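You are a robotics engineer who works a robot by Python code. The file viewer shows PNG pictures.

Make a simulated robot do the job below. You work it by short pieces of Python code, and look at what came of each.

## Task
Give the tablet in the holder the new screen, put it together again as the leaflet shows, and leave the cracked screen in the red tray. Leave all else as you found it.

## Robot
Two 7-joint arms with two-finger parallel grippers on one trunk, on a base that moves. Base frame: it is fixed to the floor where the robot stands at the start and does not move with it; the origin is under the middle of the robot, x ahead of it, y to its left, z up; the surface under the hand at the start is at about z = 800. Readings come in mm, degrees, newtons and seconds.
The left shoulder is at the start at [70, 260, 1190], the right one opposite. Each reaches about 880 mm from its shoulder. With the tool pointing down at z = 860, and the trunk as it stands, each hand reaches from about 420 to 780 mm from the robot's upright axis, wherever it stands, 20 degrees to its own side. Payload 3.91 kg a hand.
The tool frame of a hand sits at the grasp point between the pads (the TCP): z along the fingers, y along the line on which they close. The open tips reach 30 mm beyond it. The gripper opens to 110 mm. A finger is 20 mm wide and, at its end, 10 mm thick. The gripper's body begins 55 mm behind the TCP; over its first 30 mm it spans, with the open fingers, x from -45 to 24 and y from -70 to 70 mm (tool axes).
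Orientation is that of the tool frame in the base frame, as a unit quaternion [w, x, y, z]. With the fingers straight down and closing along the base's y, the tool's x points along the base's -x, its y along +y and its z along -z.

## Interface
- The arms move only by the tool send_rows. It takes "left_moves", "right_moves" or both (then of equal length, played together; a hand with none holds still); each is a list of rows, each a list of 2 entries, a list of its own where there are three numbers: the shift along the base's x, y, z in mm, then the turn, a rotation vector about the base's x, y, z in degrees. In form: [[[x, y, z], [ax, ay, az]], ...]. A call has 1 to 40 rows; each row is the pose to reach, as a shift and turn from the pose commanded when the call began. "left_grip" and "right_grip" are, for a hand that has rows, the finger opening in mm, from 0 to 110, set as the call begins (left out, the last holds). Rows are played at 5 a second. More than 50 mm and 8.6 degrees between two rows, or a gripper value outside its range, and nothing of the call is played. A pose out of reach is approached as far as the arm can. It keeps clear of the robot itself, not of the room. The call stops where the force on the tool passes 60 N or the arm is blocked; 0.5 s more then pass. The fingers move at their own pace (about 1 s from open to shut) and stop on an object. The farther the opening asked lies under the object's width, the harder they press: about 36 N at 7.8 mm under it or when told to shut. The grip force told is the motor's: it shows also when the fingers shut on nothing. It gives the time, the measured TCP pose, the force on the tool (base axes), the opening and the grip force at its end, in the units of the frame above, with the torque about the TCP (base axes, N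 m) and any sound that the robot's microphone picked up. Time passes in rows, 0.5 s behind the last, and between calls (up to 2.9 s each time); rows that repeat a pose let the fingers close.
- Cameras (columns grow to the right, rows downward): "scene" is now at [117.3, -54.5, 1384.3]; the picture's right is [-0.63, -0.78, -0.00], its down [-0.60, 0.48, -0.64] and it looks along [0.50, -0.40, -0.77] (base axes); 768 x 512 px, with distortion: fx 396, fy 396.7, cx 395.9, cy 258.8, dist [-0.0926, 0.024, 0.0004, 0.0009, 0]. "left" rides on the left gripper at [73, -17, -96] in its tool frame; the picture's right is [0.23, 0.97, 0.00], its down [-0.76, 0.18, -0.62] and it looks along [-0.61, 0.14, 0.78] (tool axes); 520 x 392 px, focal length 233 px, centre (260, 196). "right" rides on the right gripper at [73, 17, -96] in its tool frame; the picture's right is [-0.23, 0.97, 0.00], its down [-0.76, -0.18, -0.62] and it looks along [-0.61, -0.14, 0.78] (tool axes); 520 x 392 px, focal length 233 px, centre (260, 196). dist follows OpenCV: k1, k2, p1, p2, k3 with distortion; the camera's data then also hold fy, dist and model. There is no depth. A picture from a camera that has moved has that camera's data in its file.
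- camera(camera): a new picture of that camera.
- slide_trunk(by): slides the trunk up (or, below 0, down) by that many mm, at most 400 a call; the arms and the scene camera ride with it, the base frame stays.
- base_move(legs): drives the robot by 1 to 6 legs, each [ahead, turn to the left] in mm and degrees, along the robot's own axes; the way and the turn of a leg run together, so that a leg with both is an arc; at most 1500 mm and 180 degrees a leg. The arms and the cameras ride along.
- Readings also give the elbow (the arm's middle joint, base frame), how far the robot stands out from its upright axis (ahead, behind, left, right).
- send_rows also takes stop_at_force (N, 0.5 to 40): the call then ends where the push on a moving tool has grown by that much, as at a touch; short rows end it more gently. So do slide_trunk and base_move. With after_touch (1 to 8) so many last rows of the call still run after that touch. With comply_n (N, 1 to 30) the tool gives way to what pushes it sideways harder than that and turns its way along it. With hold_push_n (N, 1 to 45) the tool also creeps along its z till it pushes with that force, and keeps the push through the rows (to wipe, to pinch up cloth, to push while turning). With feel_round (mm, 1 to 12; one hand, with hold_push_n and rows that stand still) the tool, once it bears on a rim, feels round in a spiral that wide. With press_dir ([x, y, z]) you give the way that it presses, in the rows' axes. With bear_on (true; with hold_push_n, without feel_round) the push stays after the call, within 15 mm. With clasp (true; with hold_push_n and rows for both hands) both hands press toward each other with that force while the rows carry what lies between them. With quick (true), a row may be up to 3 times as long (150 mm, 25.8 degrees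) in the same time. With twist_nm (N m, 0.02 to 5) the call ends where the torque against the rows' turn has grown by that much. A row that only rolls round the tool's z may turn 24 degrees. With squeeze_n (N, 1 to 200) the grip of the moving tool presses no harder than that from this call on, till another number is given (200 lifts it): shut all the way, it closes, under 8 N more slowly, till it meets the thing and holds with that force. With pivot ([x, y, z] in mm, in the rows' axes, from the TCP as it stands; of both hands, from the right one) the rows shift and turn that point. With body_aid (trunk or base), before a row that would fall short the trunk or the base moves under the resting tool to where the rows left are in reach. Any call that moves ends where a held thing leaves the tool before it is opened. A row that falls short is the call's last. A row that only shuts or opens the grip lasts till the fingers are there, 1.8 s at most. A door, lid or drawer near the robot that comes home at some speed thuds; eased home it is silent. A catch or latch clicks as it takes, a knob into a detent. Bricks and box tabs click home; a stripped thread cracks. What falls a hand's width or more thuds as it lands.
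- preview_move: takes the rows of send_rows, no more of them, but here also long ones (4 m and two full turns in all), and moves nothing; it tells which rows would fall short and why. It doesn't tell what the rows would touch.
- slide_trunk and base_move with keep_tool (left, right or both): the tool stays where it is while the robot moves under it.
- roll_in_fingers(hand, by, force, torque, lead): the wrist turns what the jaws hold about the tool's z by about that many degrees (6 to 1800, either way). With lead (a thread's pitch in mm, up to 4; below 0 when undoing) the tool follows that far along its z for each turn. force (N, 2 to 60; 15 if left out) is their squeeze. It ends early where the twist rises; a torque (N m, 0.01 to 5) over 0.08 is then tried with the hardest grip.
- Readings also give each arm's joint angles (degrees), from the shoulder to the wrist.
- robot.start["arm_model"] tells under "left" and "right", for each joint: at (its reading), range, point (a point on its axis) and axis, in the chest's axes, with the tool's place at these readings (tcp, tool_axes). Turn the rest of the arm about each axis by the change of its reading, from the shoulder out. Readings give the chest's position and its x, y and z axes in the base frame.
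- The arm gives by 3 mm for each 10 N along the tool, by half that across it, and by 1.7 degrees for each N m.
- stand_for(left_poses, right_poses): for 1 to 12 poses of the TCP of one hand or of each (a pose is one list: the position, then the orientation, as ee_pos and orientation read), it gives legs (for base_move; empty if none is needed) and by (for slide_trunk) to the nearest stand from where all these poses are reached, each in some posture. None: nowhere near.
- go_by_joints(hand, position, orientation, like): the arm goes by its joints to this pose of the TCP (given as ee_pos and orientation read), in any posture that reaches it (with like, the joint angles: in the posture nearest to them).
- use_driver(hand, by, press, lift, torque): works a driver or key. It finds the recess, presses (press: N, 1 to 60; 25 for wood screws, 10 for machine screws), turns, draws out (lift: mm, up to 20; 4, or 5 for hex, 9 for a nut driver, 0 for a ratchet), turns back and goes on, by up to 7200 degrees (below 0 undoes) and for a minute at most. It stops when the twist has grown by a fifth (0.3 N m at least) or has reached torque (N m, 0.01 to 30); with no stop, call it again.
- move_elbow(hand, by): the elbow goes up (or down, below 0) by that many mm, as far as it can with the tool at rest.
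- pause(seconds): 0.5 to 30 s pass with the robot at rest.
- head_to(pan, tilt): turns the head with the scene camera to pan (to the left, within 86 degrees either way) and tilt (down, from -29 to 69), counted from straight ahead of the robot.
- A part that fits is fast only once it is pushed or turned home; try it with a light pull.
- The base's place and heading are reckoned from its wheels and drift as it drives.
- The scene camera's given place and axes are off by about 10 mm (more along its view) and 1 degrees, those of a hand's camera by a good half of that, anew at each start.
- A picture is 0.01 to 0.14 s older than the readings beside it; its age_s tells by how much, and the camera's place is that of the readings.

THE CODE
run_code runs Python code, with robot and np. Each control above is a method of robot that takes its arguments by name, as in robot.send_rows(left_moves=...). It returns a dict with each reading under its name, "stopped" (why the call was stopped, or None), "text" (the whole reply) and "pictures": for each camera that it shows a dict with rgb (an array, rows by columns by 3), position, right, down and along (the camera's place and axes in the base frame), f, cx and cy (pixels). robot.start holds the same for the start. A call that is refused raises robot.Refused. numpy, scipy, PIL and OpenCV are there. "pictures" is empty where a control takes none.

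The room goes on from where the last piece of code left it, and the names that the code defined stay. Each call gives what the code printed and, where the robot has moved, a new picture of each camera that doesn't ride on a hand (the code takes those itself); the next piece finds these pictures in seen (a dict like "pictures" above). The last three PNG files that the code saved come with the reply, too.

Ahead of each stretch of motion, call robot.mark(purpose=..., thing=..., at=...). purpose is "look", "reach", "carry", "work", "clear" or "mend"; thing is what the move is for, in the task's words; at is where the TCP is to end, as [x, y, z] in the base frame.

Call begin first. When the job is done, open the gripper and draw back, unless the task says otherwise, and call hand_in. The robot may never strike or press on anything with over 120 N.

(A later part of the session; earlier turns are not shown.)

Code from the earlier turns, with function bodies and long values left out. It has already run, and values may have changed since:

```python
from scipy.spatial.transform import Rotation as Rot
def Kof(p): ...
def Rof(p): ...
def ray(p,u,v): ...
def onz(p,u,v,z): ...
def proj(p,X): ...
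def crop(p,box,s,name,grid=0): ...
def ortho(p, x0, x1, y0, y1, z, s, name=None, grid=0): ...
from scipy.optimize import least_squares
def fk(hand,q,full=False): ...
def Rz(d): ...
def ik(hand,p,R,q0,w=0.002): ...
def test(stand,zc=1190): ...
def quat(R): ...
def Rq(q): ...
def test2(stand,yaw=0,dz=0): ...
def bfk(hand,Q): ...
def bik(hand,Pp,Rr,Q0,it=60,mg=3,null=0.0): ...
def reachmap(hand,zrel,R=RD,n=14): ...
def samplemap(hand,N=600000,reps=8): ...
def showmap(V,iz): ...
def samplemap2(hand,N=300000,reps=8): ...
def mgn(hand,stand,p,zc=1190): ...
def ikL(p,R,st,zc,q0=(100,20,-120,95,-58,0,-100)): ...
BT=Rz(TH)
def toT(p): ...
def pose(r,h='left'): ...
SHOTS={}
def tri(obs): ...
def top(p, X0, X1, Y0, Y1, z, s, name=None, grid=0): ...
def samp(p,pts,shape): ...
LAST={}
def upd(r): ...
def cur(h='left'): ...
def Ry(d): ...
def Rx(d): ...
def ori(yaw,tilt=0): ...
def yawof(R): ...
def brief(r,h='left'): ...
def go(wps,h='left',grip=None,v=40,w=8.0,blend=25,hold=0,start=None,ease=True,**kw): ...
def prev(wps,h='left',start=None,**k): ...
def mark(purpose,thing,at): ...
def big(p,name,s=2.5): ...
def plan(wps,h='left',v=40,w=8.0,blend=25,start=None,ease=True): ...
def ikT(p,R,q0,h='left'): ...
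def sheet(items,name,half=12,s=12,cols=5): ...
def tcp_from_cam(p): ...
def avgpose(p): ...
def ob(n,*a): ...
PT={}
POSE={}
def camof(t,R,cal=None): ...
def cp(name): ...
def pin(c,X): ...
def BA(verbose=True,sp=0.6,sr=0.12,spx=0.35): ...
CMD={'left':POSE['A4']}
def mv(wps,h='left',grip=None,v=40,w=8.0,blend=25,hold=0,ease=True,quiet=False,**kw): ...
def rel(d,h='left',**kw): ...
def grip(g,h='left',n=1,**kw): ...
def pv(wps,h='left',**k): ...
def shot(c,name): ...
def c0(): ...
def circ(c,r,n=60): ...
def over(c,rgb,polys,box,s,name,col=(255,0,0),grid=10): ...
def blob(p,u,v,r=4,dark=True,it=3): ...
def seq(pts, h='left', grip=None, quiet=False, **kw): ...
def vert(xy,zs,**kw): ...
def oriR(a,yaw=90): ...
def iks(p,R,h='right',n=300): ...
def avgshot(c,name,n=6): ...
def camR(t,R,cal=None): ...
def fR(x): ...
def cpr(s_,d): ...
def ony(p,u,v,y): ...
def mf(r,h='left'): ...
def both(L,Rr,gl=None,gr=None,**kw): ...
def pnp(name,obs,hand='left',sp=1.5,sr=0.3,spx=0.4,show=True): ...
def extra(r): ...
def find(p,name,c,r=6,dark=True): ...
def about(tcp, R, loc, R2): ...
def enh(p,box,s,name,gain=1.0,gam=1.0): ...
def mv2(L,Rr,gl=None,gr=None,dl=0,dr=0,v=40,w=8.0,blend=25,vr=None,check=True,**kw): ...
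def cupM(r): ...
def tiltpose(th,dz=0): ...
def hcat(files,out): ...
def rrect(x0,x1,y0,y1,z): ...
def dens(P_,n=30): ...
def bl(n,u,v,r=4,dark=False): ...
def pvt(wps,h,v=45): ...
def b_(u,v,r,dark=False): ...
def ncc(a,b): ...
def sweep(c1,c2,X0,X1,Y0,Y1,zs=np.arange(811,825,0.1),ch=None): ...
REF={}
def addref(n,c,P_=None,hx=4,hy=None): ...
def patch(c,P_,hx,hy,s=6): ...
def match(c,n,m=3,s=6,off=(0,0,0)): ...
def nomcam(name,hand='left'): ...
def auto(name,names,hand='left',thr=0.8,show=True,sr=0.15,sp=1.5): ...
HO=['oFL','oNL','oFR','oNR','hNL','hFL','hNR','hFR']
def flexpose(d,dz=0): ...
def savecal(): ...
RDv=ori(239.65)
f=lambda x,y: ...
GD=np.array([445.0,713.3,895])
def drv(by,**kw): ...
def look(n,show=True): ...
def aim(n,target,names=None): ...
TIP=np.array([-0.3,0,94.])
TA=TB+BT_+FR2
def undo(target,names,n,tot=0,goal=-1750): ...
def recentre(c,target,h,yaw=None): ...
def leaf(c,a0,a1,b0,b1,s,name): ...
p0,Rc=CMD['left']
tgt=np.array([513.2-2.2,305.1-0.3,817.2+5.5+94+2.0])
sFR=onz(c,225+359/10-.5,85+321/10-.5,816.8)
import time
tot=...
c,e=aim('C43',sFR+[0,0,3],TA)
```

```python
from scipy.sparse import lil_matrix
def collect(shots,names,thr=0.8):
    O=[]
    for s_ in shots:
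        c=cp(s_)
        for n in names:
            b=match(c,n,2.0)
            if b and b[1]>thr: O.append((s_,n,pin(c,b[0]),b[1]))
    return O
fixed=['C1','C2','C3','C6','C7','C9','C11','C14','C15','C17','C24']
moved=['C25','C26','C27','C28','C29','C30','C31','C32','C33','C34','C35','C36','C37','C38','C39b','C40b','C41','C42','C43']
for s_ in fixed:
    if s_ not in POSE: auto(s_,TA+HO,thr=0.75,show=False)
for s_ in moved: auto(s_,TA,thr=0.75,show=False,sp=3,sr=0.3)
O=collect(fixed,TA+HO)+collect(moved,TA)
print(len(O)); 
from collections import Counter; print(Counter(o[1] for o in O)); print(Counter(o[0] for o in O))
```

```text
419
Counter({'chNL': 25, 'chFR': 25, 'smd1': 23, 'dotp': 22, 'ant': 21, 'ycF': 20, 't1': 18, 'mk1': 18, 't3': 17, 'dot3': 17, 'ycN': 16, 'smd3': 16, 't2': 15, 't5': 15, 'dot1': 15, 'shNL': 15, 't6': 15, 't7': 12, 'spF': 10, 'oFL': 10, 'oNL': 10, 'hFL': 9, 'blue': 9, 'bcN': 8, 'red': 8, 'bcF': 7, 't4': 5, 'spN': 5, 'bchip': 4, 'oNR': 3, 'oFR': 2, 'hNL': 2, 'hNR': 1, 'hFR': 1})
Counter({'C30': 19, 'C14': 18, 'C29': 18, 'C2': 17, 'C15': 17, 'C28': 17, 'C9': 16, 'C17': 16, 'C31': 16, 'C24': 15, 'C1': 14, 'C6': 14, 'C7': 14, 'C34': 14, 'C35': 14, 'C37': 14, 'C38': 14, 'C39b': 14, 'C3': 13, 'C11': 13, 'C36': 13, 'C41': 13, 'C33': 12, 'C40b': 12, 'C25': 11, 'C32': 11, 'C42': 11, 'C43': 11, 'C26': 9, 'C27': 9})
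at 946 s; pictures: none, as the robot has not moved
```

```python
def BA2(O,fixed,moved,freef=True,apply=False):
    shots=fixed+moved; names=sorted({o[1] for o in O}); base={}
    for s_ in shots:
        t,R=avgpose(SHOTS[s_]); base[s_]=(t,R)
    x0=np.r_[0,0,0,0,np.concatenate([np.r_[POSE[s_][0]-base[s_][0],np.degrees(Rot.from_matrix(POSE[s_][1]@base[s_][1].T).as_rotvec())] for s_ in shots]),np.ravel([PT[n] for n in names])]
    ns=4+6*len(shots); si={s_:i for i,s_ in enumerate(shots)}; ni={n:i for i,n in enumerate(names)}
    P0=np.array([PT[n] for n in names]); Os=np.array([si[o[0]] for o in O]); On=np.array([ni[o[1]] for o in O]); UV=np.array([o[2] for o in O])
    sg=np.array([[0.8]*3+[0.15]*3 if s_ in fixed else [2.5,2.5,2.0,0.2,0.2,0.6] for s_ in shots]); ps=np.array([[0.15]*3 if n in HO else [2,2,2] for n in names])
    def cams(x):
        D=x[4:ns].reshape(-1,6); return [(base[s_][0]+D[i,:3],Rot.from_rotvec(np.radians(D[i,3:])).as_matrix()@base[s_][1]) for i,s_ in enumerate(shots)]
    def f(x,rep=False):
        cs=[camof(*a) for a in cams(x)]; A=np.array([[c['right'],c['down'],c['along']] for c in cs]); C=np.array([c['position'] for c in cs]); P_=x[ns:].reshape(-1,3)
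        d=np.einsum('nij,nj->ni',A[Os],P_[On]-C[Os]); xy=d[:,:2]/d[:,2:]; r2=(xy**2).sum(1,keepdims=True)
        e=(233.4+x[0])*xy*(1+x[3]*r2)+[259.5+x[1],195.5+x[2]]-UV
        if rep: return e
        k=1 if freef else 1e-3
        return np.r_[x[0]/(2*k),x[1]/(1*k),x[2]/(1*k),x[3]/(0.02*k),(x[4:ns].reshape(-1,6)/sg).ravel(),((P_-P0)/ps).ravel(),e.ravel()/0.2]
    s=least_squares(f,x0,loss='soft_l1',f_scale=2.0); e=f(s.x,True); P_=s.x[ns:].reshape(-1,3)
    print('intr',s.x[:4],'rms',np.sqrt((e**2).mean()),'median',np.median(np.abs(e)))
    for i,n in enumerate(names): print(n,np.round(P_[i],2),'d',np.round(P_[i]-P0[i],2),'rms %.2f'%np.sqrt((e[On==i]**2).mean()),(On==i).sum())
    print({s_:np.round(s.x[4+6*i:7+6*i],1).tolist() for i,s_ in enumerate(shots)})
    return dict(zip(names,P_)),dict(zip(shots,cams(s.x)))
nP,nC=BA2(O,fixed,moved,True)
nP,nC=BA2(O,fixed,moved,False)
```

```text
intr [-0.62 -0.12  0.29 -0.  ] rms 0.20202191960785013 median 0.09233593274697682
ant [468.9  456.54 818.13] d [-0.1   0.04  0.73] rms 0.29 21
bcF [495.94 292.21 818.83] d [ 0.44 -0.79 -1.17] rms 0.24 7
bcN [421.2  292.57 818.93] d [-0.3  -0.73 -1.07] rms 0.24 8
bchip [467.01 431.85 817.37] d [ 0.01 -0.15 -0.63] rms 0.06 4
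blue [448.32 281.36 817.42] d [ 0.02 -0.14  0.02] rms 0.14 9
chFR [502.17 424.29 819.02] d [ 0.17 -0.35 -0.3 ] rms 0.21 25
chNL [487.86 439.32 818.77] d [-0.22  0.08  0.46] rms 0.21 25
dot1 [430.54 456.95 817.94] d [-0.09 -0.16 -0.2 ] rms 0.18 15
dot3 [441.   456.94 817.91] d [-0.08 -0.19 -0.07] rms 0.21 17
dotp [487.17 456.9  817.15] d [ 0.13 -0.36 -0.92] rms 0.23 22
hFL [528.79 477.14 811.44] d [-0.08  0.08 -0.01] rms 0.21 9
hFR [527.53 257.01 811.47] d [0.05 0.   0.02] rms 0.06 1
hNL [388.68 477.85 811.5 ] d [-0.02 -0.11  0.04] rms 0.10 2
hNR [387.58 257.87 811.46] d [-0.04  0.02  0.01] rms 0.05 1
mk1 [410.92 430.36 817.89] d [0.17 0.23 0.96] rms 0.15 18
oFL [526.64 427.02 813.43] d [ 0.07 -0.12 -0.06] rms 0.17 10
oFR [525.92 306.92 813.62] d [ 0.07 -0.03  0.07] rms 0.09 2
oNL [390.44 427.82 813.55] d [-0.03  0.21  0.02] rms 0.19 10
oNR [389.45 307.53 813.42] d [-0.07  0.09 -0.09] rms 0.20 3
red [473.36 278.56 817.78] d [0.06 0.26 0.18] rms 0.19 8
shNL [417.93 442.15 819.67] d [-0.08 -0.01  0.26] rms 0.18 15
smd1 [502.77 418.98 817.98] d [-0.23 -0.02  0.48] rms 0.25 23
smd3 [491.78 441.48 817.93] d [-0.22 -0.02  0.43] rms 0.13 16
spF [498.05 279.42 818.39] d [-0.25  0.42  0.69] rms 0.09 10
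spN [418.1  279.62 819.15] d [0.1  0.62 1.45] rms 0.09 5
t1 [481.08 344.96 820.  ] d [ 0.08 -0.04 -0.  ] rms 0.14 18
t2 [464.6  336.01 820.15] d [0.1  0.01 0.15] rms 0.09 15
t3 [481.04 367.01 819.89] d [ 0.04  0.01 -0.11] rms 0.20 17
t4 [435.47 330.87 820.29] d [-0.03 -0.13  0.29] rms 0.09 5
t5 [435.5  371.08 820.15] d [0.   0.08 0.15] rms 0.18 15
t6 [464.46 308.91 820.13] d [-0.04 -0.09  0.13] rms 0.09 15
t7 [442.85 329.6  820.45] d [-0.15 -0.4   0.45] rms 0.20 12
ycF [494.71 382.96 819.64] d [ 0.21 -0.04 -0.36] rms 0.34 20
ycN [422.64 382.93 819.74] d [-0.36 -0.07 -0.26] rms 0.25 16
{'C1': [0.2, 0.1, -0.3], 'C2': [-0.4, -0.1, 0.1], 'C3': [0.1, 0.2, -0.0], 'C6': [0.3, -1.2, 0.5], 'C7': [-0.0, -1.0, 0.6], 'C9': [-1.2, 0.2, 0.4], 'C11': [-0.2, 1.2, -0.2], 'C14': [-0.2, -1.2, 0.4], 'C15': [0.4, -0.2, 1.1], 'C17': [-0.0, -0.6, -0.2], 'C24': [0.8, 0.8, -0.7], 'C25': [0.2, 1.0, 1.1], 'C26': [0.4, -0.8, 0.8], 'C27': [0.6, -0.5, -0.3], 'C28': [1.9, -0.6, -0.3], 'C29': [1.5, -0.7, -0.4], 'C30': [1.4, -0.4, -0.1], 'C31': [1.6, -0.6, 0.0], 'C32': [1.4, -0.9, 0.1], 'C33': [-0.1, -2.0, 0.7], 'C34': [0.7, -1.1, -2.3], 'C35': [0.8, -1.0, -0.8], 'C36': [0.5, -1.5, -0.7], 'C37': [-1.0, -1.7, -3.2], 'C38': [0.6, -1.0, -0.4], 'C39b': [0.0, -1.5, -2.1], 'C40b': [3.8, 1.9, -2.2], 'C41': [0.3, -1.3, -0.5], 'C42': [2.5, 1.0, -1.9], 'C43': [2.0, 1.9, -0.8]}
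intr [-0. -0.  0.  0.] rms 0.20319186959264451 median 0.09409213936108785
ant [468.9  456.52 818.08] d [-0.1   0.02  0.68] rms 0.28 21
bcF [495.89 292.36 819.03] d [ 0.39 -0.64 -0.97] rms 0.25 7
bcN [421.26 292.71 819.13] d [-0.24 -0.59 -0.87] rms 0.24 8
bchip [467.   431.83 817.4 ] d [ 0.   -0.17 -0.6 ] rms 0.06 4
blue [448.34 281.52 817.62] d [0.04 0.02 0.22] rms 0.14 9
chFR [502.15 424.27 819.04] d [ 0.14 -0.37 -0.28] rms 0.21 25
chNL [487.85 439.3  818.76] d [-0.23  0.06  0.45] rms 0.21 25
dot1 [430.55 456.94 817.91] d [-0.08 -0.17 -0.23] rms 0.18 15
dot3 [441.   456.93 817.88] d [-0.07 -0.2  -0.1 ] rms 0.21 17
dotp [487.17 456.87 817.1 ] d [ 0.13 -0.39 -0.97] rms 0.24 22
hFL [528.77 477.1  811.42] d [-0.1   0.04 -0.04] rms 0.22 9
hFR [527.5  257.   811.46] d [ 0.02 -0.    0.01] rms 0.03 1
hNL [388.7  477.84 811.49] d [ 0.01 -0.12  0.04] rms 0.09 2
hNR [387.6  257.86 811.46] d [-0.02  0.01  0.  ] rms 0.02 1
mk1 [410.94 430.34 817.9 ] d [0.19 0.21 0.97] rms 0.15 18
oFL [526.6  426.98 813.43] d [ 0.04 -0.16 -0.06] rms 0.18 10
oFR [525.87 306.91 813.61] d [ 0.02 -0.04  0.07] rms 0.10 2
oNL [390.48 427.78 813.54] d [0.01 0.16 0.01] rms 0.19 10
oNR [389.48 307.52 813.42] d [-0.04  0.08 -0.1 ] rms 0.21 3
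red [473.36 278.7  817.94] d [0.06 0.4  0.34] rms 0.19 8
shNL [417.94 442.13 819.66] d [-0.07 -0.03  0.24] rms 0.18 15
smd1 [502.74 418.96 818.01] d [-0.26 -0.04  0.51] rms 0.25 23
smd3 [491.77 441.46 817.93] d [-0.23 -0.04  0.43] rms 0.13 16
spF [498.03 279.55 818.54] d [-0.27  0.55  0.84] rms 0.09 10
spN [418.16 279.77 819.32] d [0.16 0.77 1.62] rms 0.07 5
t1 [481.05 345.04 820.13] d [0.05 0.04 0.13] rms 0.14 18
t2 [464.58 336.09 820.32] d [0.08 0.09 0.32] rms 0.09 15
t3 [481.01 367.06 820.  ] d [0.01 0.06 0.  ] rms 0.20 17
t4 [435.5  330.96 820.46] d [ 0.   -0.04  0.46] rms 0.09 5
t5 [435.52 371.12 820.25] d [0.02 0.12 0.25] rms 0.19 15
t6 [464.44 309.04 820.32] d [-0.06  0.04  0.32] rms 0.09 15
t7 [442.85 329.7  820.63] d [-0.15 -0.3   0.63] rms 0.19 12
ycF [494.66 382.98 819.74] d [ 0.16 -0.02 -0.26] rms 0.34 20
ycN [422.68 382.96 819.82] d [-0.32 -0.04 -0.18] rms 0.26 16
{'C1': [0.2, 0.5, -0.2], 'C2': [-0.3, 0.2, 0.2], 'C3': [0.1, 0.6, 0.2], 'C6': [0.3, -0.9, 0.6], 'C7': [-0.0, -0.7, 0.7], 'C9': [-1.2, 0.5, 0.5], 'C11': [-0.2, 1.6, -0.0], 'C14': [-0.2, -0.8, 0.5], 'C15': [0.4, 0.1, 1.2], 'C17': [-0.1, -0.3, -0.1], 'C24': [1.0, 1.2, -0.6], 'C25': [0.4, 1.4, 1.3], 'C26': [0.7, -0.5, 1.0], 'C27': [0.9, -0.2, -0.1], 'C28': [1.5, -0.5, -0.1], 'C29': [1.1, -0.4, -0.3], 'C30': [1.0, -0.2, 0.0], 'C31': [1.8, -0.2, 0.1], 'C32': [1.2, -0.4, 0.3], 'C33': [0.2, -1.5, 0.8], 'C34': [0.6, -0.7, -2.2], 'C35': [0.9, -0.5, -0.7], 'C36': [0.6, -1.1, -0.6], 'C37': [-1.1, -1.3, -3.2], 'C38': [0.4, -0.6, -0.3], 'C39b': [-0.1, -1.1, -2.0], 'C40b': [3.7, 2.3, -2.1], 'C41': [0.4, -0.9, -0.4], 'C42': [2.1, 1.3, -1.8], 'C43': [1.6, 2.3, -0.7]}
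at 946 s; pictures: none, as the robot has not moved
```

```python
def refname(c):
    for k in ('C1','C2','C3','C33'):
        if c['rgb'] is SHOTS[k]['rgb']: return k
POSE.update(nC)
for n in list(REF):
    if n not in nP: continue
    new=[(cp(refname(c_)),nP[n],hx,hy) for c_,P_,hx,hy in REF[n] if refname(c_)]
    REF[n]=new; PT[n]=nP[n]
c1,c2,c3,c33=cp('C1'),cp('C2'),cp('C3'),cp('C33')
# screw axes from tight-state views
print('sFR',tri([(c1,335.9,142.9),(c33,200+1161/6-.5,460/6-.5),(cp('C41'),225+359/10-.5,85+321/10-.5),(cp('C42'),225+359/10-.5,85+351/10-.5),(cp('C43'),225+357/10-.5,85+340/10-.5)]))
print('sNR',tri([(c1,192.5,143.1),(c33,225+344/10-.5,85+316/10-.5),(cp('C34'),225+399/10-.5,85+328/10-.5),(cp('C35'),225+375/10-.5,85+329/10-.5)]))
print('sNL',tri([(c2,177.7,78.7),(c3,196.3,166.8),(cp('C31'),225+362/10-.5,85+333/10-.5),(cp('C14'),120+49/5.5-.5,40+301/5.5-.5),(cp('C6'),160+214/6-.5,20+531/6-.5)]))
print('sFL',tri([(c2,353.3,77.8),(c3,333.7,166.5),(cp('C14'),120+1040/5.5-.5,40+516/5.5-.5),(cp('C6'),160+1212/6-.5,20+746/6-.5),(cp('C24'),260.3,112.2)]))
for n in ('C42','C43'): c=cp(n); print(c['tcp']+c['R']@TIP)
```

```text
sFR (array([512.84, 305.65, 817.59]), [array([ 0.1, -0.3]), array([ 0.4, -0.1]), array([-0.1,  0.2]), array([-0.4,  0.2]), array([ 0.2, -0.5])])
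sNR (array([403.53, 305.83, 817.43]), [array([0.1, 0.1]), array([0.1, 0.3]), array([ 0.3, -0.5]), array([-0.1,  0.1])])
sNL (array([403.85, 425.97, 818.28]), [array([-0. ,  0.2]), array([0.2, 0.1]), array([-0.1, -0.1]), array([-0.1, -0.1]), array([-0. , -0.2])])
sFL (array([513.44, 425.68, 818.82]), [array([0.2, 0.2]), array([-0.3,  0.2]), array([ 0.1, -0.3]), array([ 0.1, -0.3]), array([0.1, 0.1])])
[513.09 306.29 818.57]
[513.61 305.81 820.86]
at 946 s; pictures: none, as the robot has not moved
```

```python
SC={'FR':np.array([512.9,305.6,817.6]),'NR':np.array([403.5,305.8,817.5]),'NL':np.array([403.85,426.0,818.8]),'FL':np.array([513.4,425.7,818.8])}
def rollrows(steps,h='left',**kw):
    # steps: list of (dpos, dangle) cumulative from the present command; angle>0 = yaw increases (undoing)
    p0,R0_=CMD[h]; ax=-R0_[:,2]
    rows=[[[float(x) for x in BT@np.array(d,float)],[float(x) for x in BT@ax*a]] for d,a in steps]
    r=upd(robot.send_rows(**{h+'_moves':rows},**kw)); d,a=steps[-1]
    if r['stopped']: CMD[h]=pose(r,h); print('(cmd reset)',r['stopped'])
    else: CMD[h]=(p0+np.array(d,float),Rot.from_rotvec(np.radians(a)*ax).as_matrix()@R0_)
    return r
def tiperr(n,target,k=4):
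    p=avgshot('left',n,k); c=auto(n,TA,thr=0.75,show=False,sp=3,sr=0.25); e=c['tcp']+c['R']@TIP-target
    print('   yaw %.0f'%yawof(c['R']),'tip-target',e,'true-cmd',c['tcp']-CMD['left'][0],'z',np.round(c['R'][:,2]*1000,0),'q7',LAST['left_joint angles'][6],'chest',LAST['chest position'][2]); return c,e
c=cp('C43'); pr=recentre(c,SC['FR'],5.0,315)
r=seq([((CMD['left'][0]+pr[0])/2,Rz(7.5)@pr[1]),pr],quiet=True)
Z=[0,0,0]; ECC={}
for y,a in ((285,-30),(195,-90),(105,-90)):
    n=int(np.ceil(-a/23)); r=rollrows([(Z,a*(i+1)/n) for i in range(n)]+[(Z,a)]*3)
    c,e=tiperr('E%d'%y,SC['FR']); ECC[y]=e
```

```text
E285 camTCP-cmd [ 1.11  0.28 -2.92] [ 0.03 -0.21 -0.  ]
   yaw 285 tip-target [-0.64 -1.13  4.98] true-cmd [ 1.69 -0.33 -1.9 ] z [    3.    14. -1000.] q7 95.1 chest 1297.7
E195 camTCP-cmd [ 0.63  0.14 -1.52] [-0.16 -0.17 -0.16]
   yaw 195 tip-target [-2.53 -1.3   4.21] true-cmd [ 0.68 -0.88 -2.66] z [   -2.    16. -1000.] q7 6.5 chest 1304.4
E105 camTCP-cmd [-0.03  0.77 -1.42] [ 0.1   0.24 -0.22]
   yaw 105 tip-target [-2.32  0.25  6.89] true-cmd [0.38 0.39 0.01] z [    1.    15. -1000.] q7 -82.3 chest 1300.9
at 951 s; pictures: scene
```

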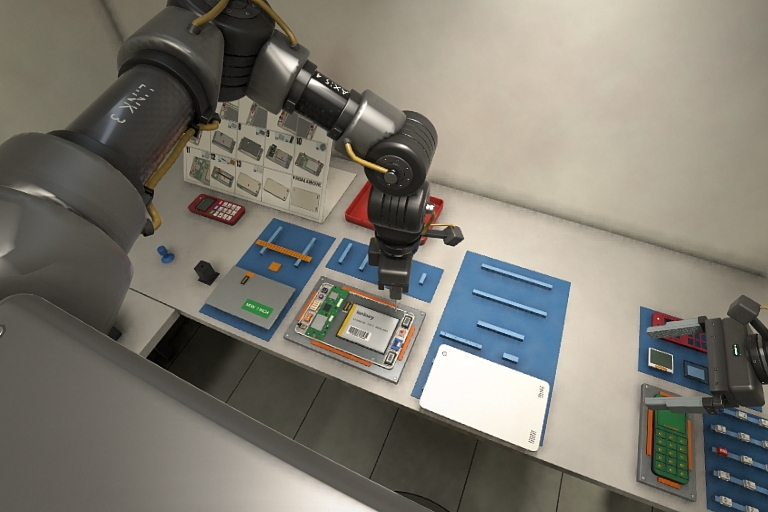

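```python
ECCv=np.array([-1.0,0.6,0]); TV=np.array([ECCv[0],ECCv[1],94.])
p0,Rc=CMD['left']; Rn=Rx(-0.85)@Rc; pn=p0+Rc@TV-Rn@TV+[2.3,-0.1,0]
mark('work','screw',pn+[0,0,-8.7])
r=seq([(pn+[0,0,-2.5],Rn),(pn+[0,0,-5],Rn),(pn+[0,0,-7],Rn),(pn+[0,0,-8.5],Rn),(pn+[0,0,-8.5],Rn),(pn+[0,0,-8.5],Rn)]); print(mf(r))
c,e=tiperr('E0',SC['FR'])
def strokes(plan_,**kw):
    # plan_: list of (dz, angle) cumulative; the tip is held on its axis
    p0,R0_=CMD['left']; ax=-R0_[:,2]; st=[]
    for dz,a in plan_:
        Q=Rot.from_rotvec(np.radians(a)*ax).as_matrix(); st.append((R0_@ECCv-Q@R0_@ECCv+[0,0,dz],a))
    return rollrows(st,**kw)
try:
    r=strokes([(0,22.5*(i+1)) for i in range(8)]+[(0,180)]*2); brief(r); print(mf(r)); c,e=tiperr('E1',SC['FR'])
    enh(SHOTS['E0'],(235,95,285,145),14,'t1.png',1,1.3); enh(SHOTS['E1'],(235,95,285,145),14,'t2.png',1,1.3); hcat(['t1.png','t2.png'],'a.png')
except robot.Refused as ex: print('refused',ex)
```

```text
t=952.0 left T=[511.89 306.03 910.7 ] yaw=104.7 z=[-0.008, 0.004, -1.0] F=[-1.08  0.22  4.7 ] M=[0.04, 0.06, -0.01] w=13.0 gf=36.5 q=[93.8, 23.1, -125.0, 104.3, -56.8, -4.0, -84.0] stop=None
   left joints allow a turn about the tool's z of: [90.0, -260.0]
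   meas-cmd [-0.58  1.    0.71] [ 0.17  0.57 -0.28]
[-0.99  0.39  4.04]
E0 camTCP-cmd [ 2.08  0.68 -0.33] [ 0.13  0.53 -0.31]
   yaw 105 tip-target [ 0.05  0.16 -0.14] true-cmd [0.54 0.4  1.47] z [    0.     0. -1000.] q7 -84.0 chest 1301.0
t=954.1 left T=[510.89 306.64 910.4 ] yaw=284.9 z=[0.004, -0.002, -1.0] F=[-0.51 -1.53  3.6 ] M=[-0.15, -0.0, 0.0] w=13.0 gf=36.2 q=[84.1, 27.9, -108.3, 103.5, -70.3, -10.2, 92.2] stop=None
   left joints allow a turn about the tool's z of: [270.0, -80.0]
[ 0.25 -1.48  3.69]
E1 camTCP-cmd [ 2.46 -0.61 -1.51] [-0.14 -0.33  0.01]
   yaw 285 tip-target [-0.04 -0.28 -2.15] true-cmd [ 1.61 -0.94 -0.54] z [    4.    -1. -1000.] q7 92.2 chest 1303.6
at 954 s; pictures: scene, a.png
```

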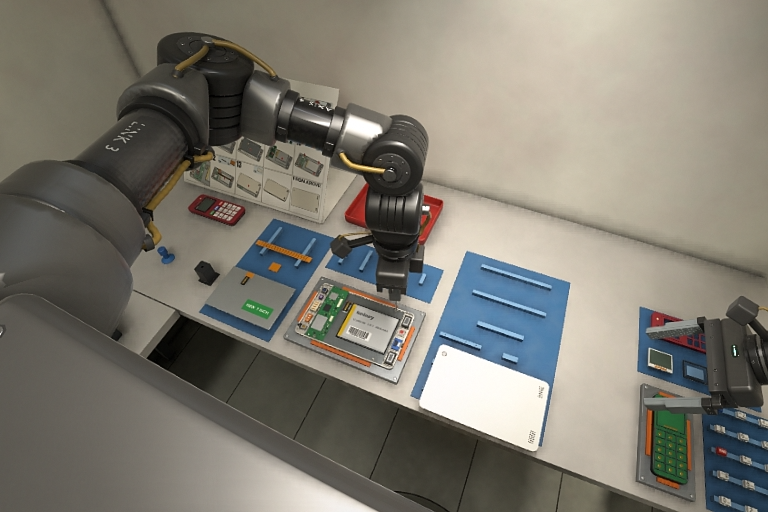

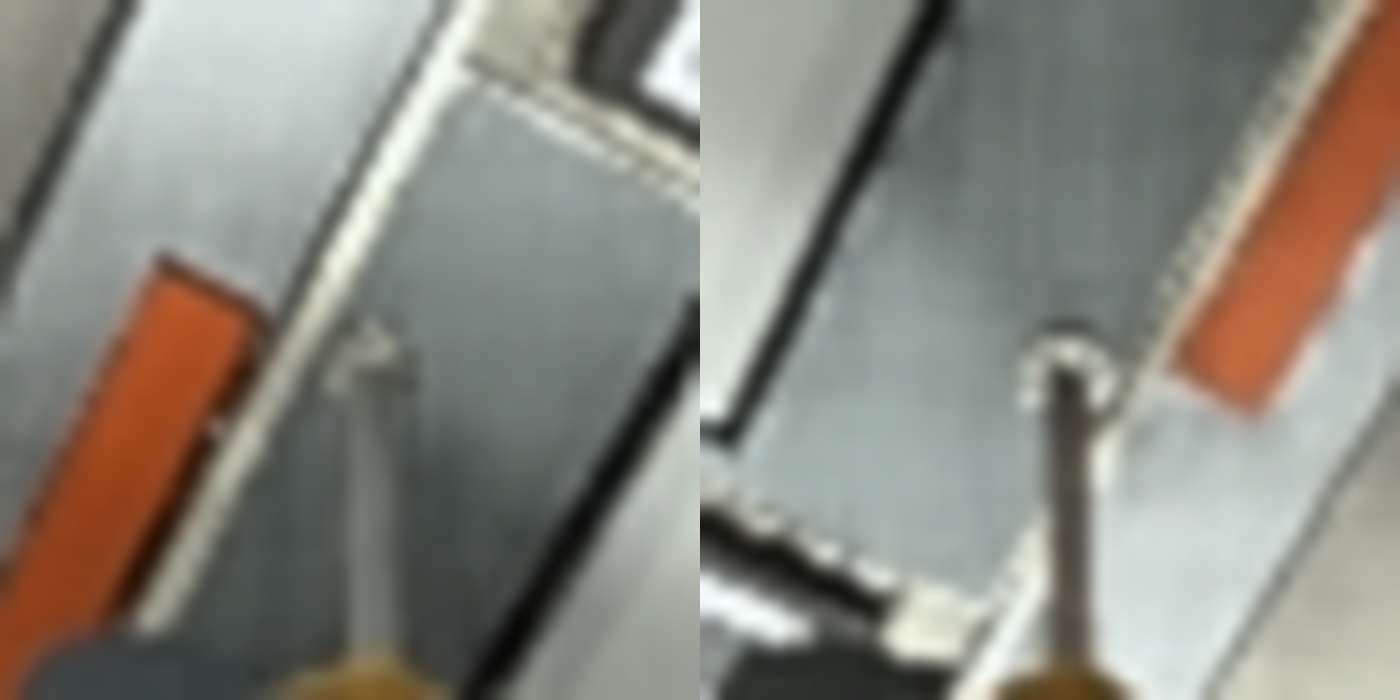

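```python
def stroke_rows(sign,n,dz_end,lift=8):
    # sign=+1 undo (starts at the stroke's end, seated); dz_end: change of seat level per call
    pl=[]
    for k in range(n):
        z0=dz_end*k/n; z1=dz_end*(k+1)/n
        pl+=[(z0+lift/2,0),(z0+lift,0)]+[(z0+lift,-sign*22.5*(i+1)) for i in range(8)]+[(z1+lift*0.35,-sign*180),(z1,-sign*180)]+[(z1,-sign*180+sign*22.5*(i+1)) for i in range(8)]
    return pl
own=180
for k in range(3):
    r=strokes(stroke_rows(1,2,-1.2 if k==0 else 0)); own+=360
    print(own,'F',BT.T@np.array(r['left_ft_force']),'M',BT.T@np.array(r['left_ft_torque']),r['stopped'],r.get('heard'))
    c,e=tiperr('E2',SC['FR'],3)
    if r['stopped'] or np.hypot(*e[:2])>1.2: break
enh(SHOTS['E1'],(235,95,285,145),14,'t1.png',1,1.3); enh(SHOTS['E2'],(235,95,285,145),14,'t2.png',1,1.3); hcat(['t1.png','t2.png'],'a.png')
```

```text
540 F [-0.94 -0.63  7.8 ] M [-0.01  0.1  -0.01] None None
E2 camTCP-cmd [1.23 0.21 0.18] [-0.11 -0.53 -0.17]
   yaw 284 tip-target [-0.02 -0.22 -1.88] true-cmd [ 1.59 -0.88  0.93] z [    4.    -1. -1000.] q7 91.7 chest 1304.0
900 F [-0.02 -0.1   8.4 ] M [-0.01 -0.01  0.01] None None
E2 camTCP-cmd [1.4  0.58 0.47] [-0.09 -0.39 -0.05]
   yaw 284 tip-target [ 0.03  0.13 -1.78] true-cmd [ 1.64 -0.57  1.03] z [    5.    -1. -1000.] q7 91.6 chest 1306.8
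1260 F [1.67 0.18 7.9 ] M [ 0.05 -0.11  0.  ] None None
E2 camTCP-cmd [ 2.02 -1.03  0.89] [ 0.08 -0.57 -0.15]
   yaw 284 tip-target [ 0.07  0.17 -1.72] true-cmd [ 1.63 -0.58  1.09] z [    5.    -0. -1000.] q7 91.5 chest 1307.9
at 980 s; pictures: scene, a.png
```

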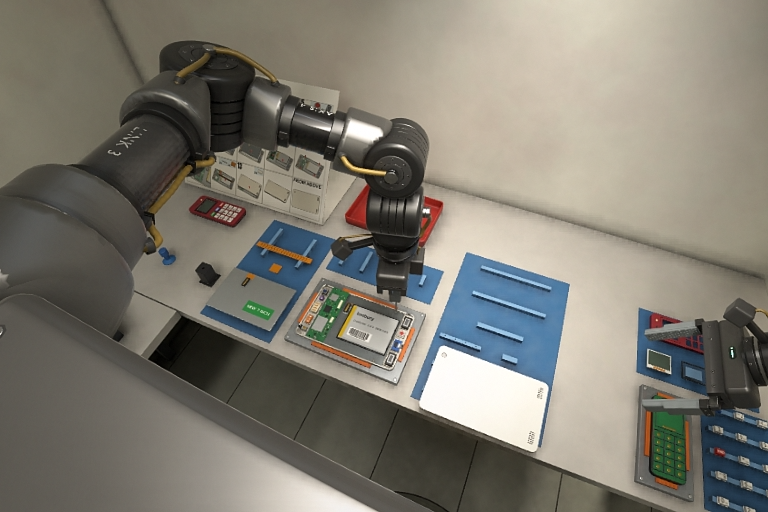

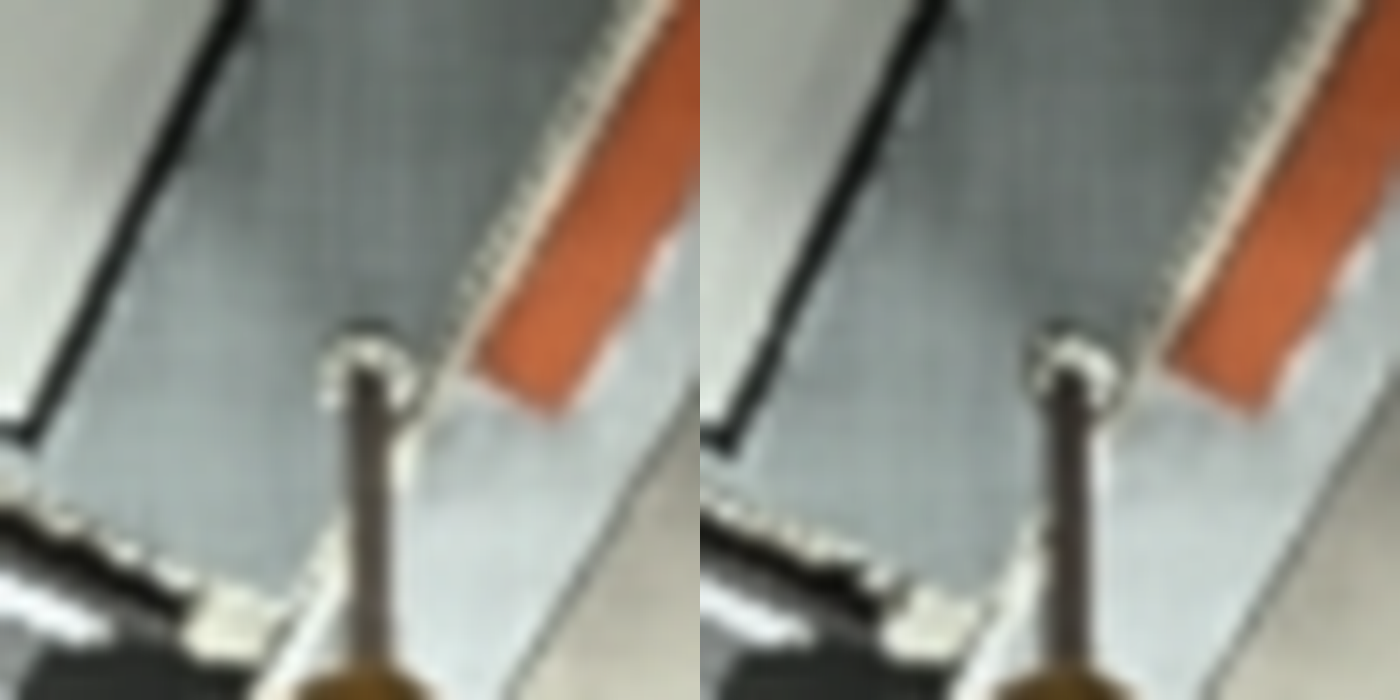

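```python
def rep(r,n):
    F=mf(r); print(n,'meanF',F,'M',BT.T@np.array(r['left_ft_torque'])); return tiperr(n,SC['FR'],4)
r=strokes([(4,0),(8,0),(8,0),(8,0)]); rep(r,'F1')
r=strokes([(0,-22.5*(i+1)) for i in range(8)]+[(0,-180)]*2); rep(r,'F2')
r=strokes([(-5.2,0),(-8,0),(-8,0),(-8,0)]); rep(r,'F3')
r=strokes([(0,22.5*(i+1)) for i in range(4)]); rep(r,'F4')
r=strokes([(0,22.5*(i+1)) for i in range(4)]+[(0,90)]*2); rep(r,'F5'); own+=180
for i,n in enumerate(('F1','F2','F3','F4','F5')): enh(SHOTS[n],(245,105,275,135),11,'t%d.png'%i,1,1.3)
hcat(['t%d.png'%i for i in range(5)],'a.png')
```

```text
F1 meanF [ 0.08 -0.6  -0.22] M [ 0.03 -0.02 -0.03]
F1 camTCP-cmd [ 1.29 -0.35 -2.71] [ 0.13 -0.19 -0.08]
   yaw 285 tip-target [-0.57  1.69  4.18] true-cmd [ 1.04  0.71 -1.01] z [    4.     2. -1000.] q7 91.9 chest 1307.3
F2 meanF [-0.36 -0.41 -0.65] M [-0.01 -0.02  0.  ]
F2 camTCP-cmd [ 0.34  0.71 -1.63] [ 0.05  0.19 -0.31]
   yaw 104 tip-target [ 0.61 -0.32  5.61] true-cmd [ 0.79 -0.27  0.42] z [    3.     2. -1000.] q7 -83.4 chest 1301.4
F3 meanF [-0.56 -0.12  6.46] M [-0.    0.05 -0.02]
F3 camTCP-cmd [1.12 1.56 0.77] [-0.19  0.14 -0.16]
   yaw 104 tip-target [ 0.22  0.41 -0.5 ] true-cmd [0.69 0.65 2.31] z [    0.     0. -1000.] q7 -83.9 chest 1301.0
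F4 meanF None M [-0.03  0.02  0.01]
F4 camTCP-cmd [ 1.55 -1.36  1.16] [-0.24 -0.13 -0.04]
   yaw 194 tip-target [-0.45 -0.04 -1.64] true-cmd [ 0.35 -0.95  1.17] z [   -1.    -1. -1000.] q7 2.9 chest 1300.9
F5 meanF [0.19 0.13 8.03] M [0.02 0.07 0.06]
F5 camTCP-cmd [ 2.26 -0.93  0.56] [-0.01 -0.35 -0.32]
   yaw 284 tip-target [-0.11  0.23 -1.6 ] true-cmd [ 1.47 -0.5   1.21] z [    5.    -0. -1000.] q7 91.5 chest 1306.9
at 986 s; pictures: scene, a.png
```

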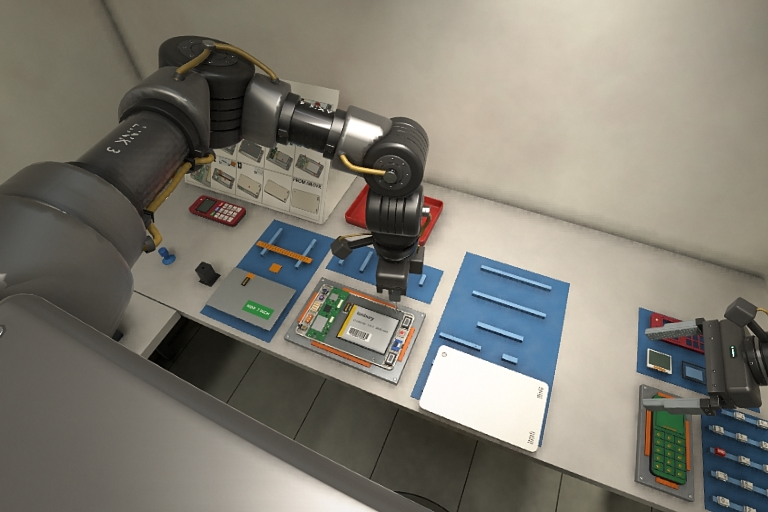

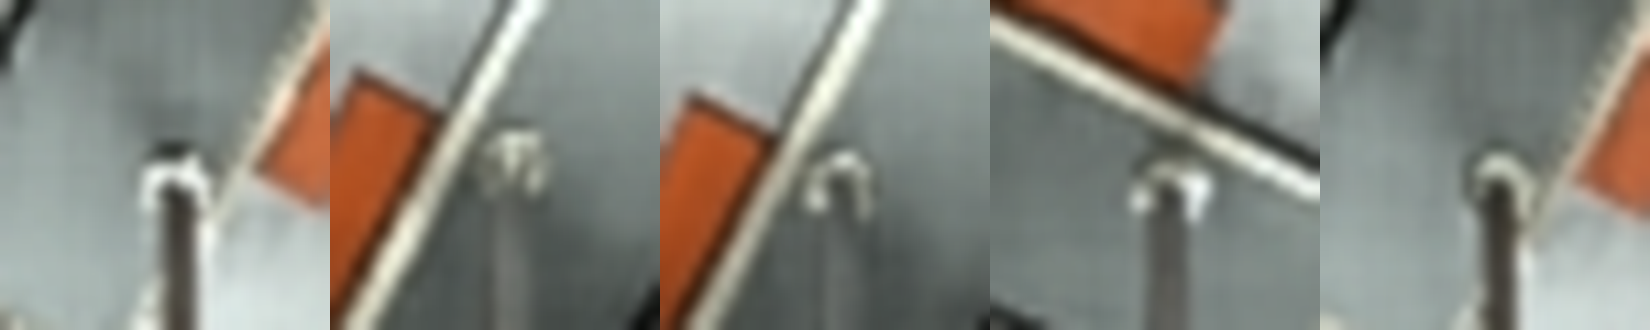

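```python
for i,n in enumerate(('E285','E195','E105','F1','F2')):
    c=cp(n); over(c,SHOTS[n]['rgb'],[circ([512.9,305.6,817.0],2.5),circ([512.9,305.6,820.0],2.5)],(250,108,272,130),15,'t%d.png'%i,grid=5)
hcat(['t%d.png'%i for i in range(5)],'a.png')
for i,n in enumerate(('E285','E195','E105','F1','F2')): top(cp(n),503,523,296,316,818.3,16,'t%d.png'%i,5)
hcat(['t%d.png'%i for i in range(5)],'b.png')
for n in ('E285','E195','E105','F1','F2'): print(n,cp(n)['position']); auto(n,TA,thr=0.75,sp=3,sr=0.25)
```

```text
E285 [ 475.48  370.31 1020.65]
E285 true-cmd [ 1.69 -0.33 -1.9  -0.07 -0.09 -0.18] res px {'t1': [-0.2, 0.0], 't2': [-0.3, -0.1], 't3': [-0.1, 0.2], 't4': [0.2, -0.2], 'bcN': [0.1, -0.1], 'bcF': [0.3, -0.0], 't6': [0.1, -0.0], 't7': [0.1, 0.1], 'spF': [0.1, 0.2], 'spN': [-0.2, 0.1], 'red': [-0.3, 0.1], 'blue': [0.1, -0.1]}
E195 [ 579.56  337.01 1019.46]
E195 true-cmd [ 0.68 -0.88 -2.66  0.03  0.22 -0.36] res px {'dot1': [-0.2, 0.6], 'dot3': [-0.5, 0.3], 'dotp': [-0.9, -0.1], 'ant': [0.7, 0.9], 'mk1': [0.2, -0.2], 'chFR': [1.6, -1.1], 'shNL': [0.1, -0.1], 'smd1': [1.6, -1.3], 't1': [-0.2, -0.0], 't2': [-0.2, 0.2], 't3': [-0.0, -0.1], 't4': [-0.2, -0.1], 't5': [0.1, 0.1], 'ycF': [-0.4, 0.6], 'ycN': [0.0, -0.3], 't7': [-0.1, 0.1], 'spF': [0.0, 0.0]}
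E105 [ 546.2   234.04 1020.69]
E105 true-cmd [ 0.38  0.39  0.01 -0.02  0.05 -0.4 ] res px {'t4': [-0.2, 0.1], 't6': [0.1, -0.1], 't7': [-0.0, -0.1], 'spF': [-0.0, 0.1], 'spN': [0.0, 0.2], 'red': [0.6, -0.4], 'blue': [-0.4, 0.1]}
F1 [ 475.38  375.53 1019.01]
F1 true-cmd [ 1.04  0.71 -1.01  0.09 -0.15 -0.2 ] res px {'t1': [-0.3, 0.2], 't2': [-0.3, 0.1], 't3': [-0.2, 0.6], 't4': [0.3, -0.1], 'ycF': [0.4, -0.9], 'bcN': [0.2, -0.1], 'bcF': [0.1, 0.0], 't6': [-0.0, -0.0], 't7': [0.2, 0.1], 'spN': [-0.1, -0.0], 'red': [-0.4, 0.0], 'blue': [0.1, -0.1]}
F2 [ 548.48  235.9  1020.41]
F2 true-cmd [ 0.79 -0.27  0.42  0.09 -0.09 -0.56] res px {'chNL': [-0.6, 0.1], 't4': [0.2, -0.0], 't6': [0.2, -0.2], 't7': [0.1, -0.3], 'spF': [-0.0, 0.4], 'spN': [-0.1, 0.2], 'red': [0.4, -0.2], 'blue': [-0.5, 0.0]}
at 986 s; pictures: a.png, b.png
```

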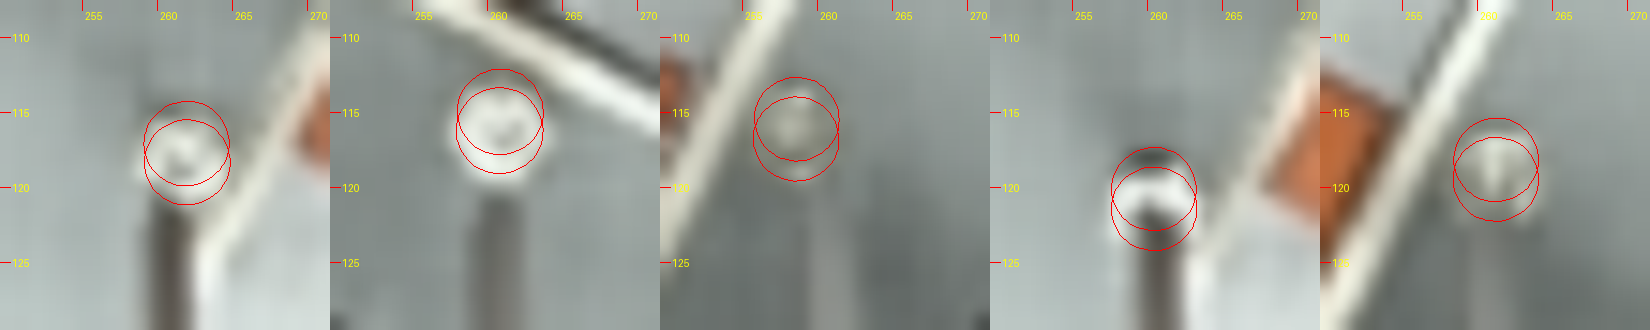

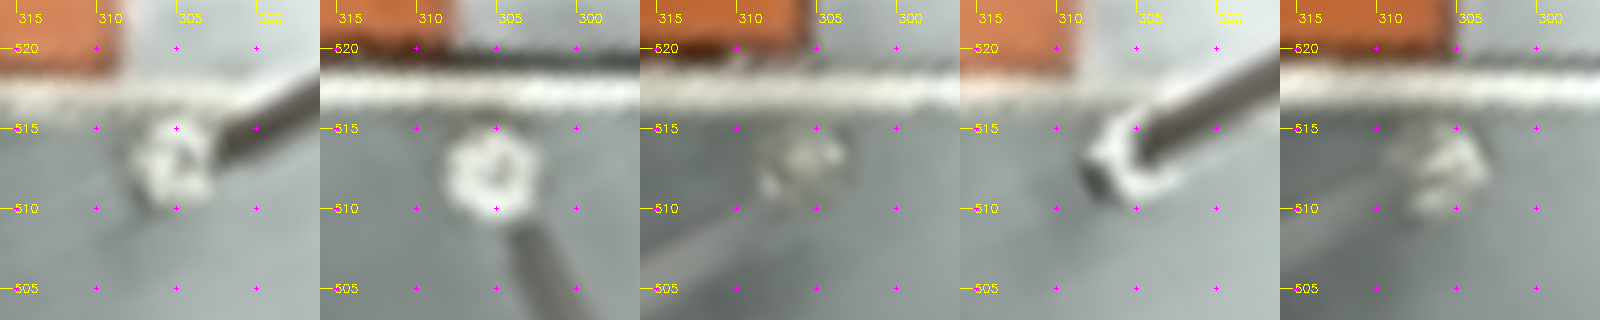

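```python
TIP=np.array([-0.3,0,92.3])
p0=CMD['left'][0]
mark('clear','screw',p0+[0.5,-1.4,16])
r=seq([p0+[0.5*min(1,d/3),-1.4*min(1,d/3),d] for d in (1,2,3,4,5,6,7.5,9,11,13,15,15,15)]); print(mf(r))
c,e=tiperr('F6',SC['FR'],8)
over(c,SHOTS['F6']['rgb'],[circ([512.9,305.6,817.0],2.5),circ([512.9,305.6,820.0],2.5)],(245,103,275,133),20,'a.png',grid=5)
```

```text
t=988.9 left T=[512.46 305.81 923.3 ] yaw=284.8 z=[0.006, 0.0, -1.0] F=[0.43 0.12 0.  ] M=[-0.04, 0.01, 0.01] w=13.0 gf=35.7 q=[84.7, 28.0, -107.2, 104.2, -71.9, -9.6, 92.6] stop=None
   left joints allow a turn about the tool's z of: [270.0, -80.0]
   meas-cmd [ 1.16  0.56 -0.49] [-0.03 -0.24 -0.17]
[-0.09  0.2  -0.55]
F6 camTCP-cmd [ 2.74  0.35 -3.1 ] [ 0.01 -0.15 -0.19]
   yaw 285 tip-target [-0.06 -0.14 11.75] true-cmd [ 1.22  0.51 -2.14] z [    3.    -0. -1000.] q7 92.6 chest 1306.7
at 989 s; pictures: scene, a.png
```

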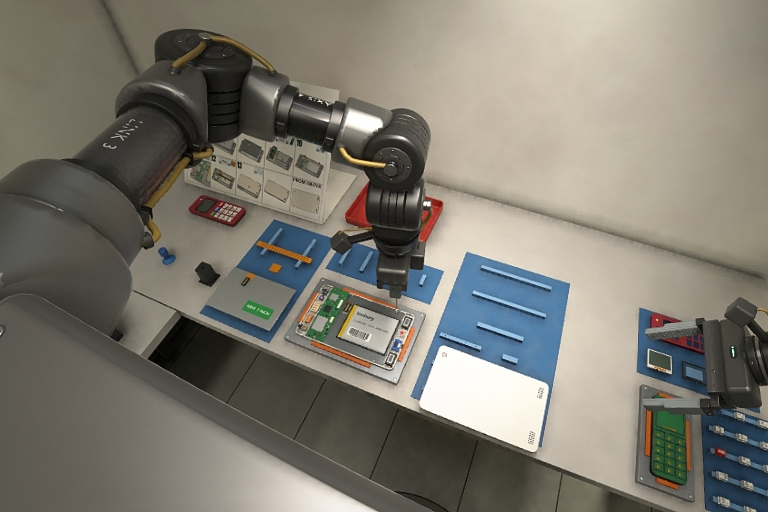

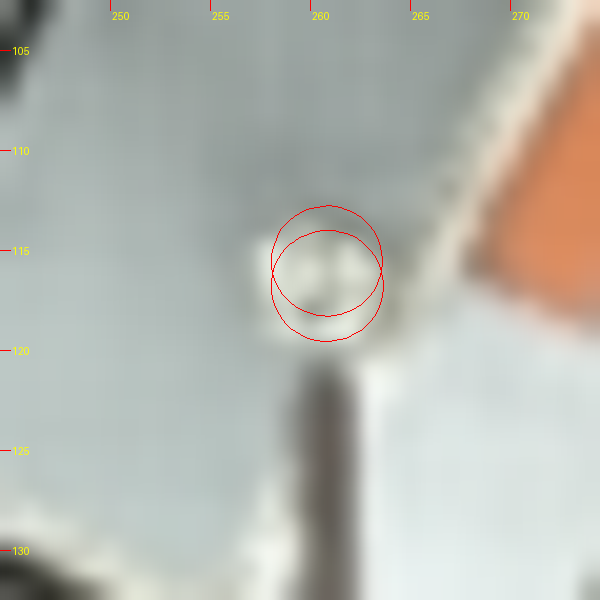

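```python
ch=auto('F6',HO,thr=0.7,sp=3,sr=0.1); print(ch['tcp'],c['tcp'],np.degrees(Rot.from_matrix(c['R']@CMD['left'][1].T).as_rotvec()))
def rebase(t,R,h='left'): CMD[h]=(np.array(t)+[0,0,1.3],R)
rebase(c['tcp']+[-0.5,0,0],c['R'])
mark('carry','screwdriver',GD)
r=mv([((512,312,945),ori(282)),((490,500,965),ori(260)),((448,700,962),ori(241)),((445,713.3,950),RDv),((445,713.3,940),RDv)],v=42,blend=8,hold=2)
p=avgshot('left','G1',6); crop(p,(215,70,315,160),10,'a.png',5)
c=nomcam('G1'); print([np.round(pin(c,PT[n]),1) for n in ('b1','b2','b3','hole','smNL','scFL')])
```

```text
F6 true-cmd [ 1.01 -0.1  -2.98  0.02 -0.05 -0.14] res px {'oFR': [-0.1, 0.5], 'oNR': [0.0, -0.0], 'hNR': [0.1, -0.4]}
[512.3  305.15 920.81] [512.52 305.76 921.65] [-0.05 -0.05 -0.5 ]
t=992.0 left T=[444.59 712.8  938.4 ] yaw=240.1 z=[0.003, 0.001, -1.0] F=[-0.57  0.22 -1.2 ] M=[-0.02, 0.0, -0.01] w=13.0 gf=36.3 q=[99.0, 77.3, -123.1, 92.3, -65.5, 0.8, -13.0] stop=None
   left joints allow a turn about the tool's z of: [160.0, -180.0]
   meas-cmd [-0.41 -0.5  -1.6 ] [ 0.07 -0.15  0.41]
G1 camTCP-cmd [ 0.4   0.27 -2.11] [ 0.02 -0.22  0.27]
[array([239.7,  91.9]), array([272.5,  80.7]), array([281.4, 114. ]), array([261. , 117.9]), array([205.9, 153.2]), array([310.1, 135.2])]
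at 992 s; pictures: scene, a.png
```

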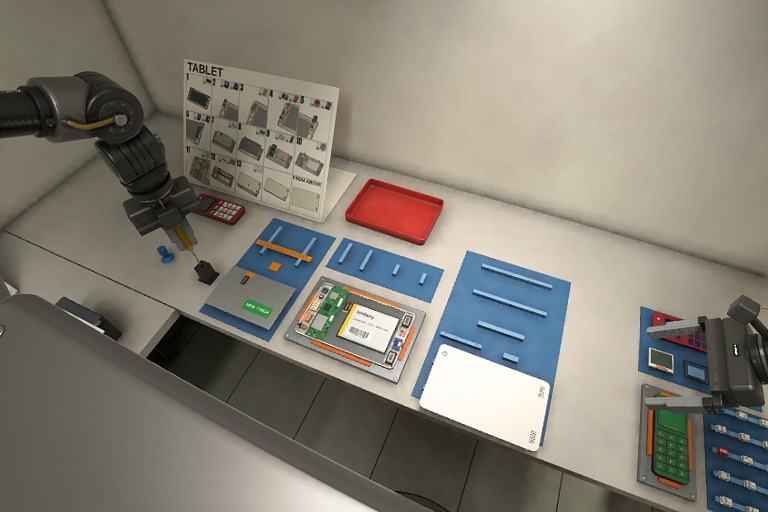

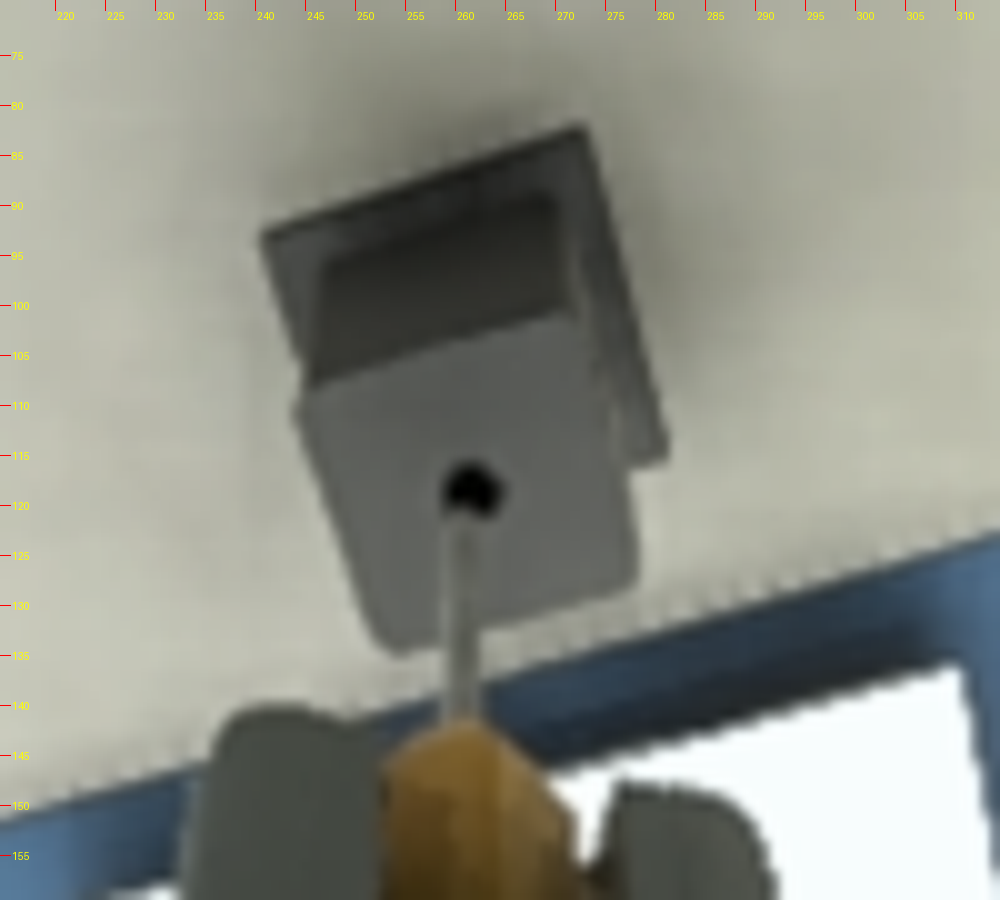

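```python
GD2=np.array([445.6,712.4,895.4])
r=mv([((445.6,712.4,935),RDv),(GD2,RDv)],v=14,blend=1)
F=BT.T@np.array(r['left_ft_force'])
if np.linalg.norm(F)<5:
    mark('clear','screwdriver',(445.6,712.4,968))
    grip(30)
    mark('reach','suction cup',(452,838.4,844))
    r=mv([((445.6,712.4,972),RDv),((452,800,965),ori(246)),((452,838.4,900),ori(250)),((452,838.4,872),ori(250))],v=36,blend=8,hold=2)
    p=avgshot('left','G2',6); crop(p,(200,80,320,200),8,'a.png',10)
```

```text
t=993.3 left T=[445.14 713.   895.4 ] yaw=240.1 z=[0.001, 0.002, -1.0] F=[-0.75 -0.16 -1.  ] M=[-0.01, 0.01, 0.02] w=13.0 gf=36.2 q=[91.5, 74.5, -124.0, 89.0, -57.4, 0.7, -12.9] stop=None
   left joints allow a turn about the tool's z of: [160.0, -190.0]
   meas-cmd [-0.46  0.6   0.  ] [ 0.11 -0.04  0.41]
t=993.9 left T=[445.04 713.02 895.5 ] yaw=240.1 z=[0.003, 0.001, -1.0] F=[-0.33 -0.65  0.  ] M=[0.01, -0.0, -0.02] w=30.2 gf=0.1 q=[91.5, 74.6, -124.0, 89.0, -57.4, 0.7, -13.0] stop=None
   left joints allow a turn about the tool's z of: [160.0, -190.0]
t=996.2 left T=[451.26 838.53 871.6 ] yaw=250.1 z=[0.004, -0.001, -1.0] F=[ 0.39 -0.08 -0.1 ] M=[-0.01, -0.02, 0.0] w=30.2 gf=0.0 q=[79.1, 69.1, -120.4, 53.7, -53.2, 19.5, -25.3] stop=None
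   left joints allow a turn about the tool's z of: [160.0, -220.0]
   meas-cmd [-0.74  0.13 -0.4 ] [-0.06 -0.22  0.1 ]
G2 camTCP-cmd [ 0.94 -0.4  -1.63] [-0.17 -0.36  0.04]
at 996 s; pictures: scene, a.png
```

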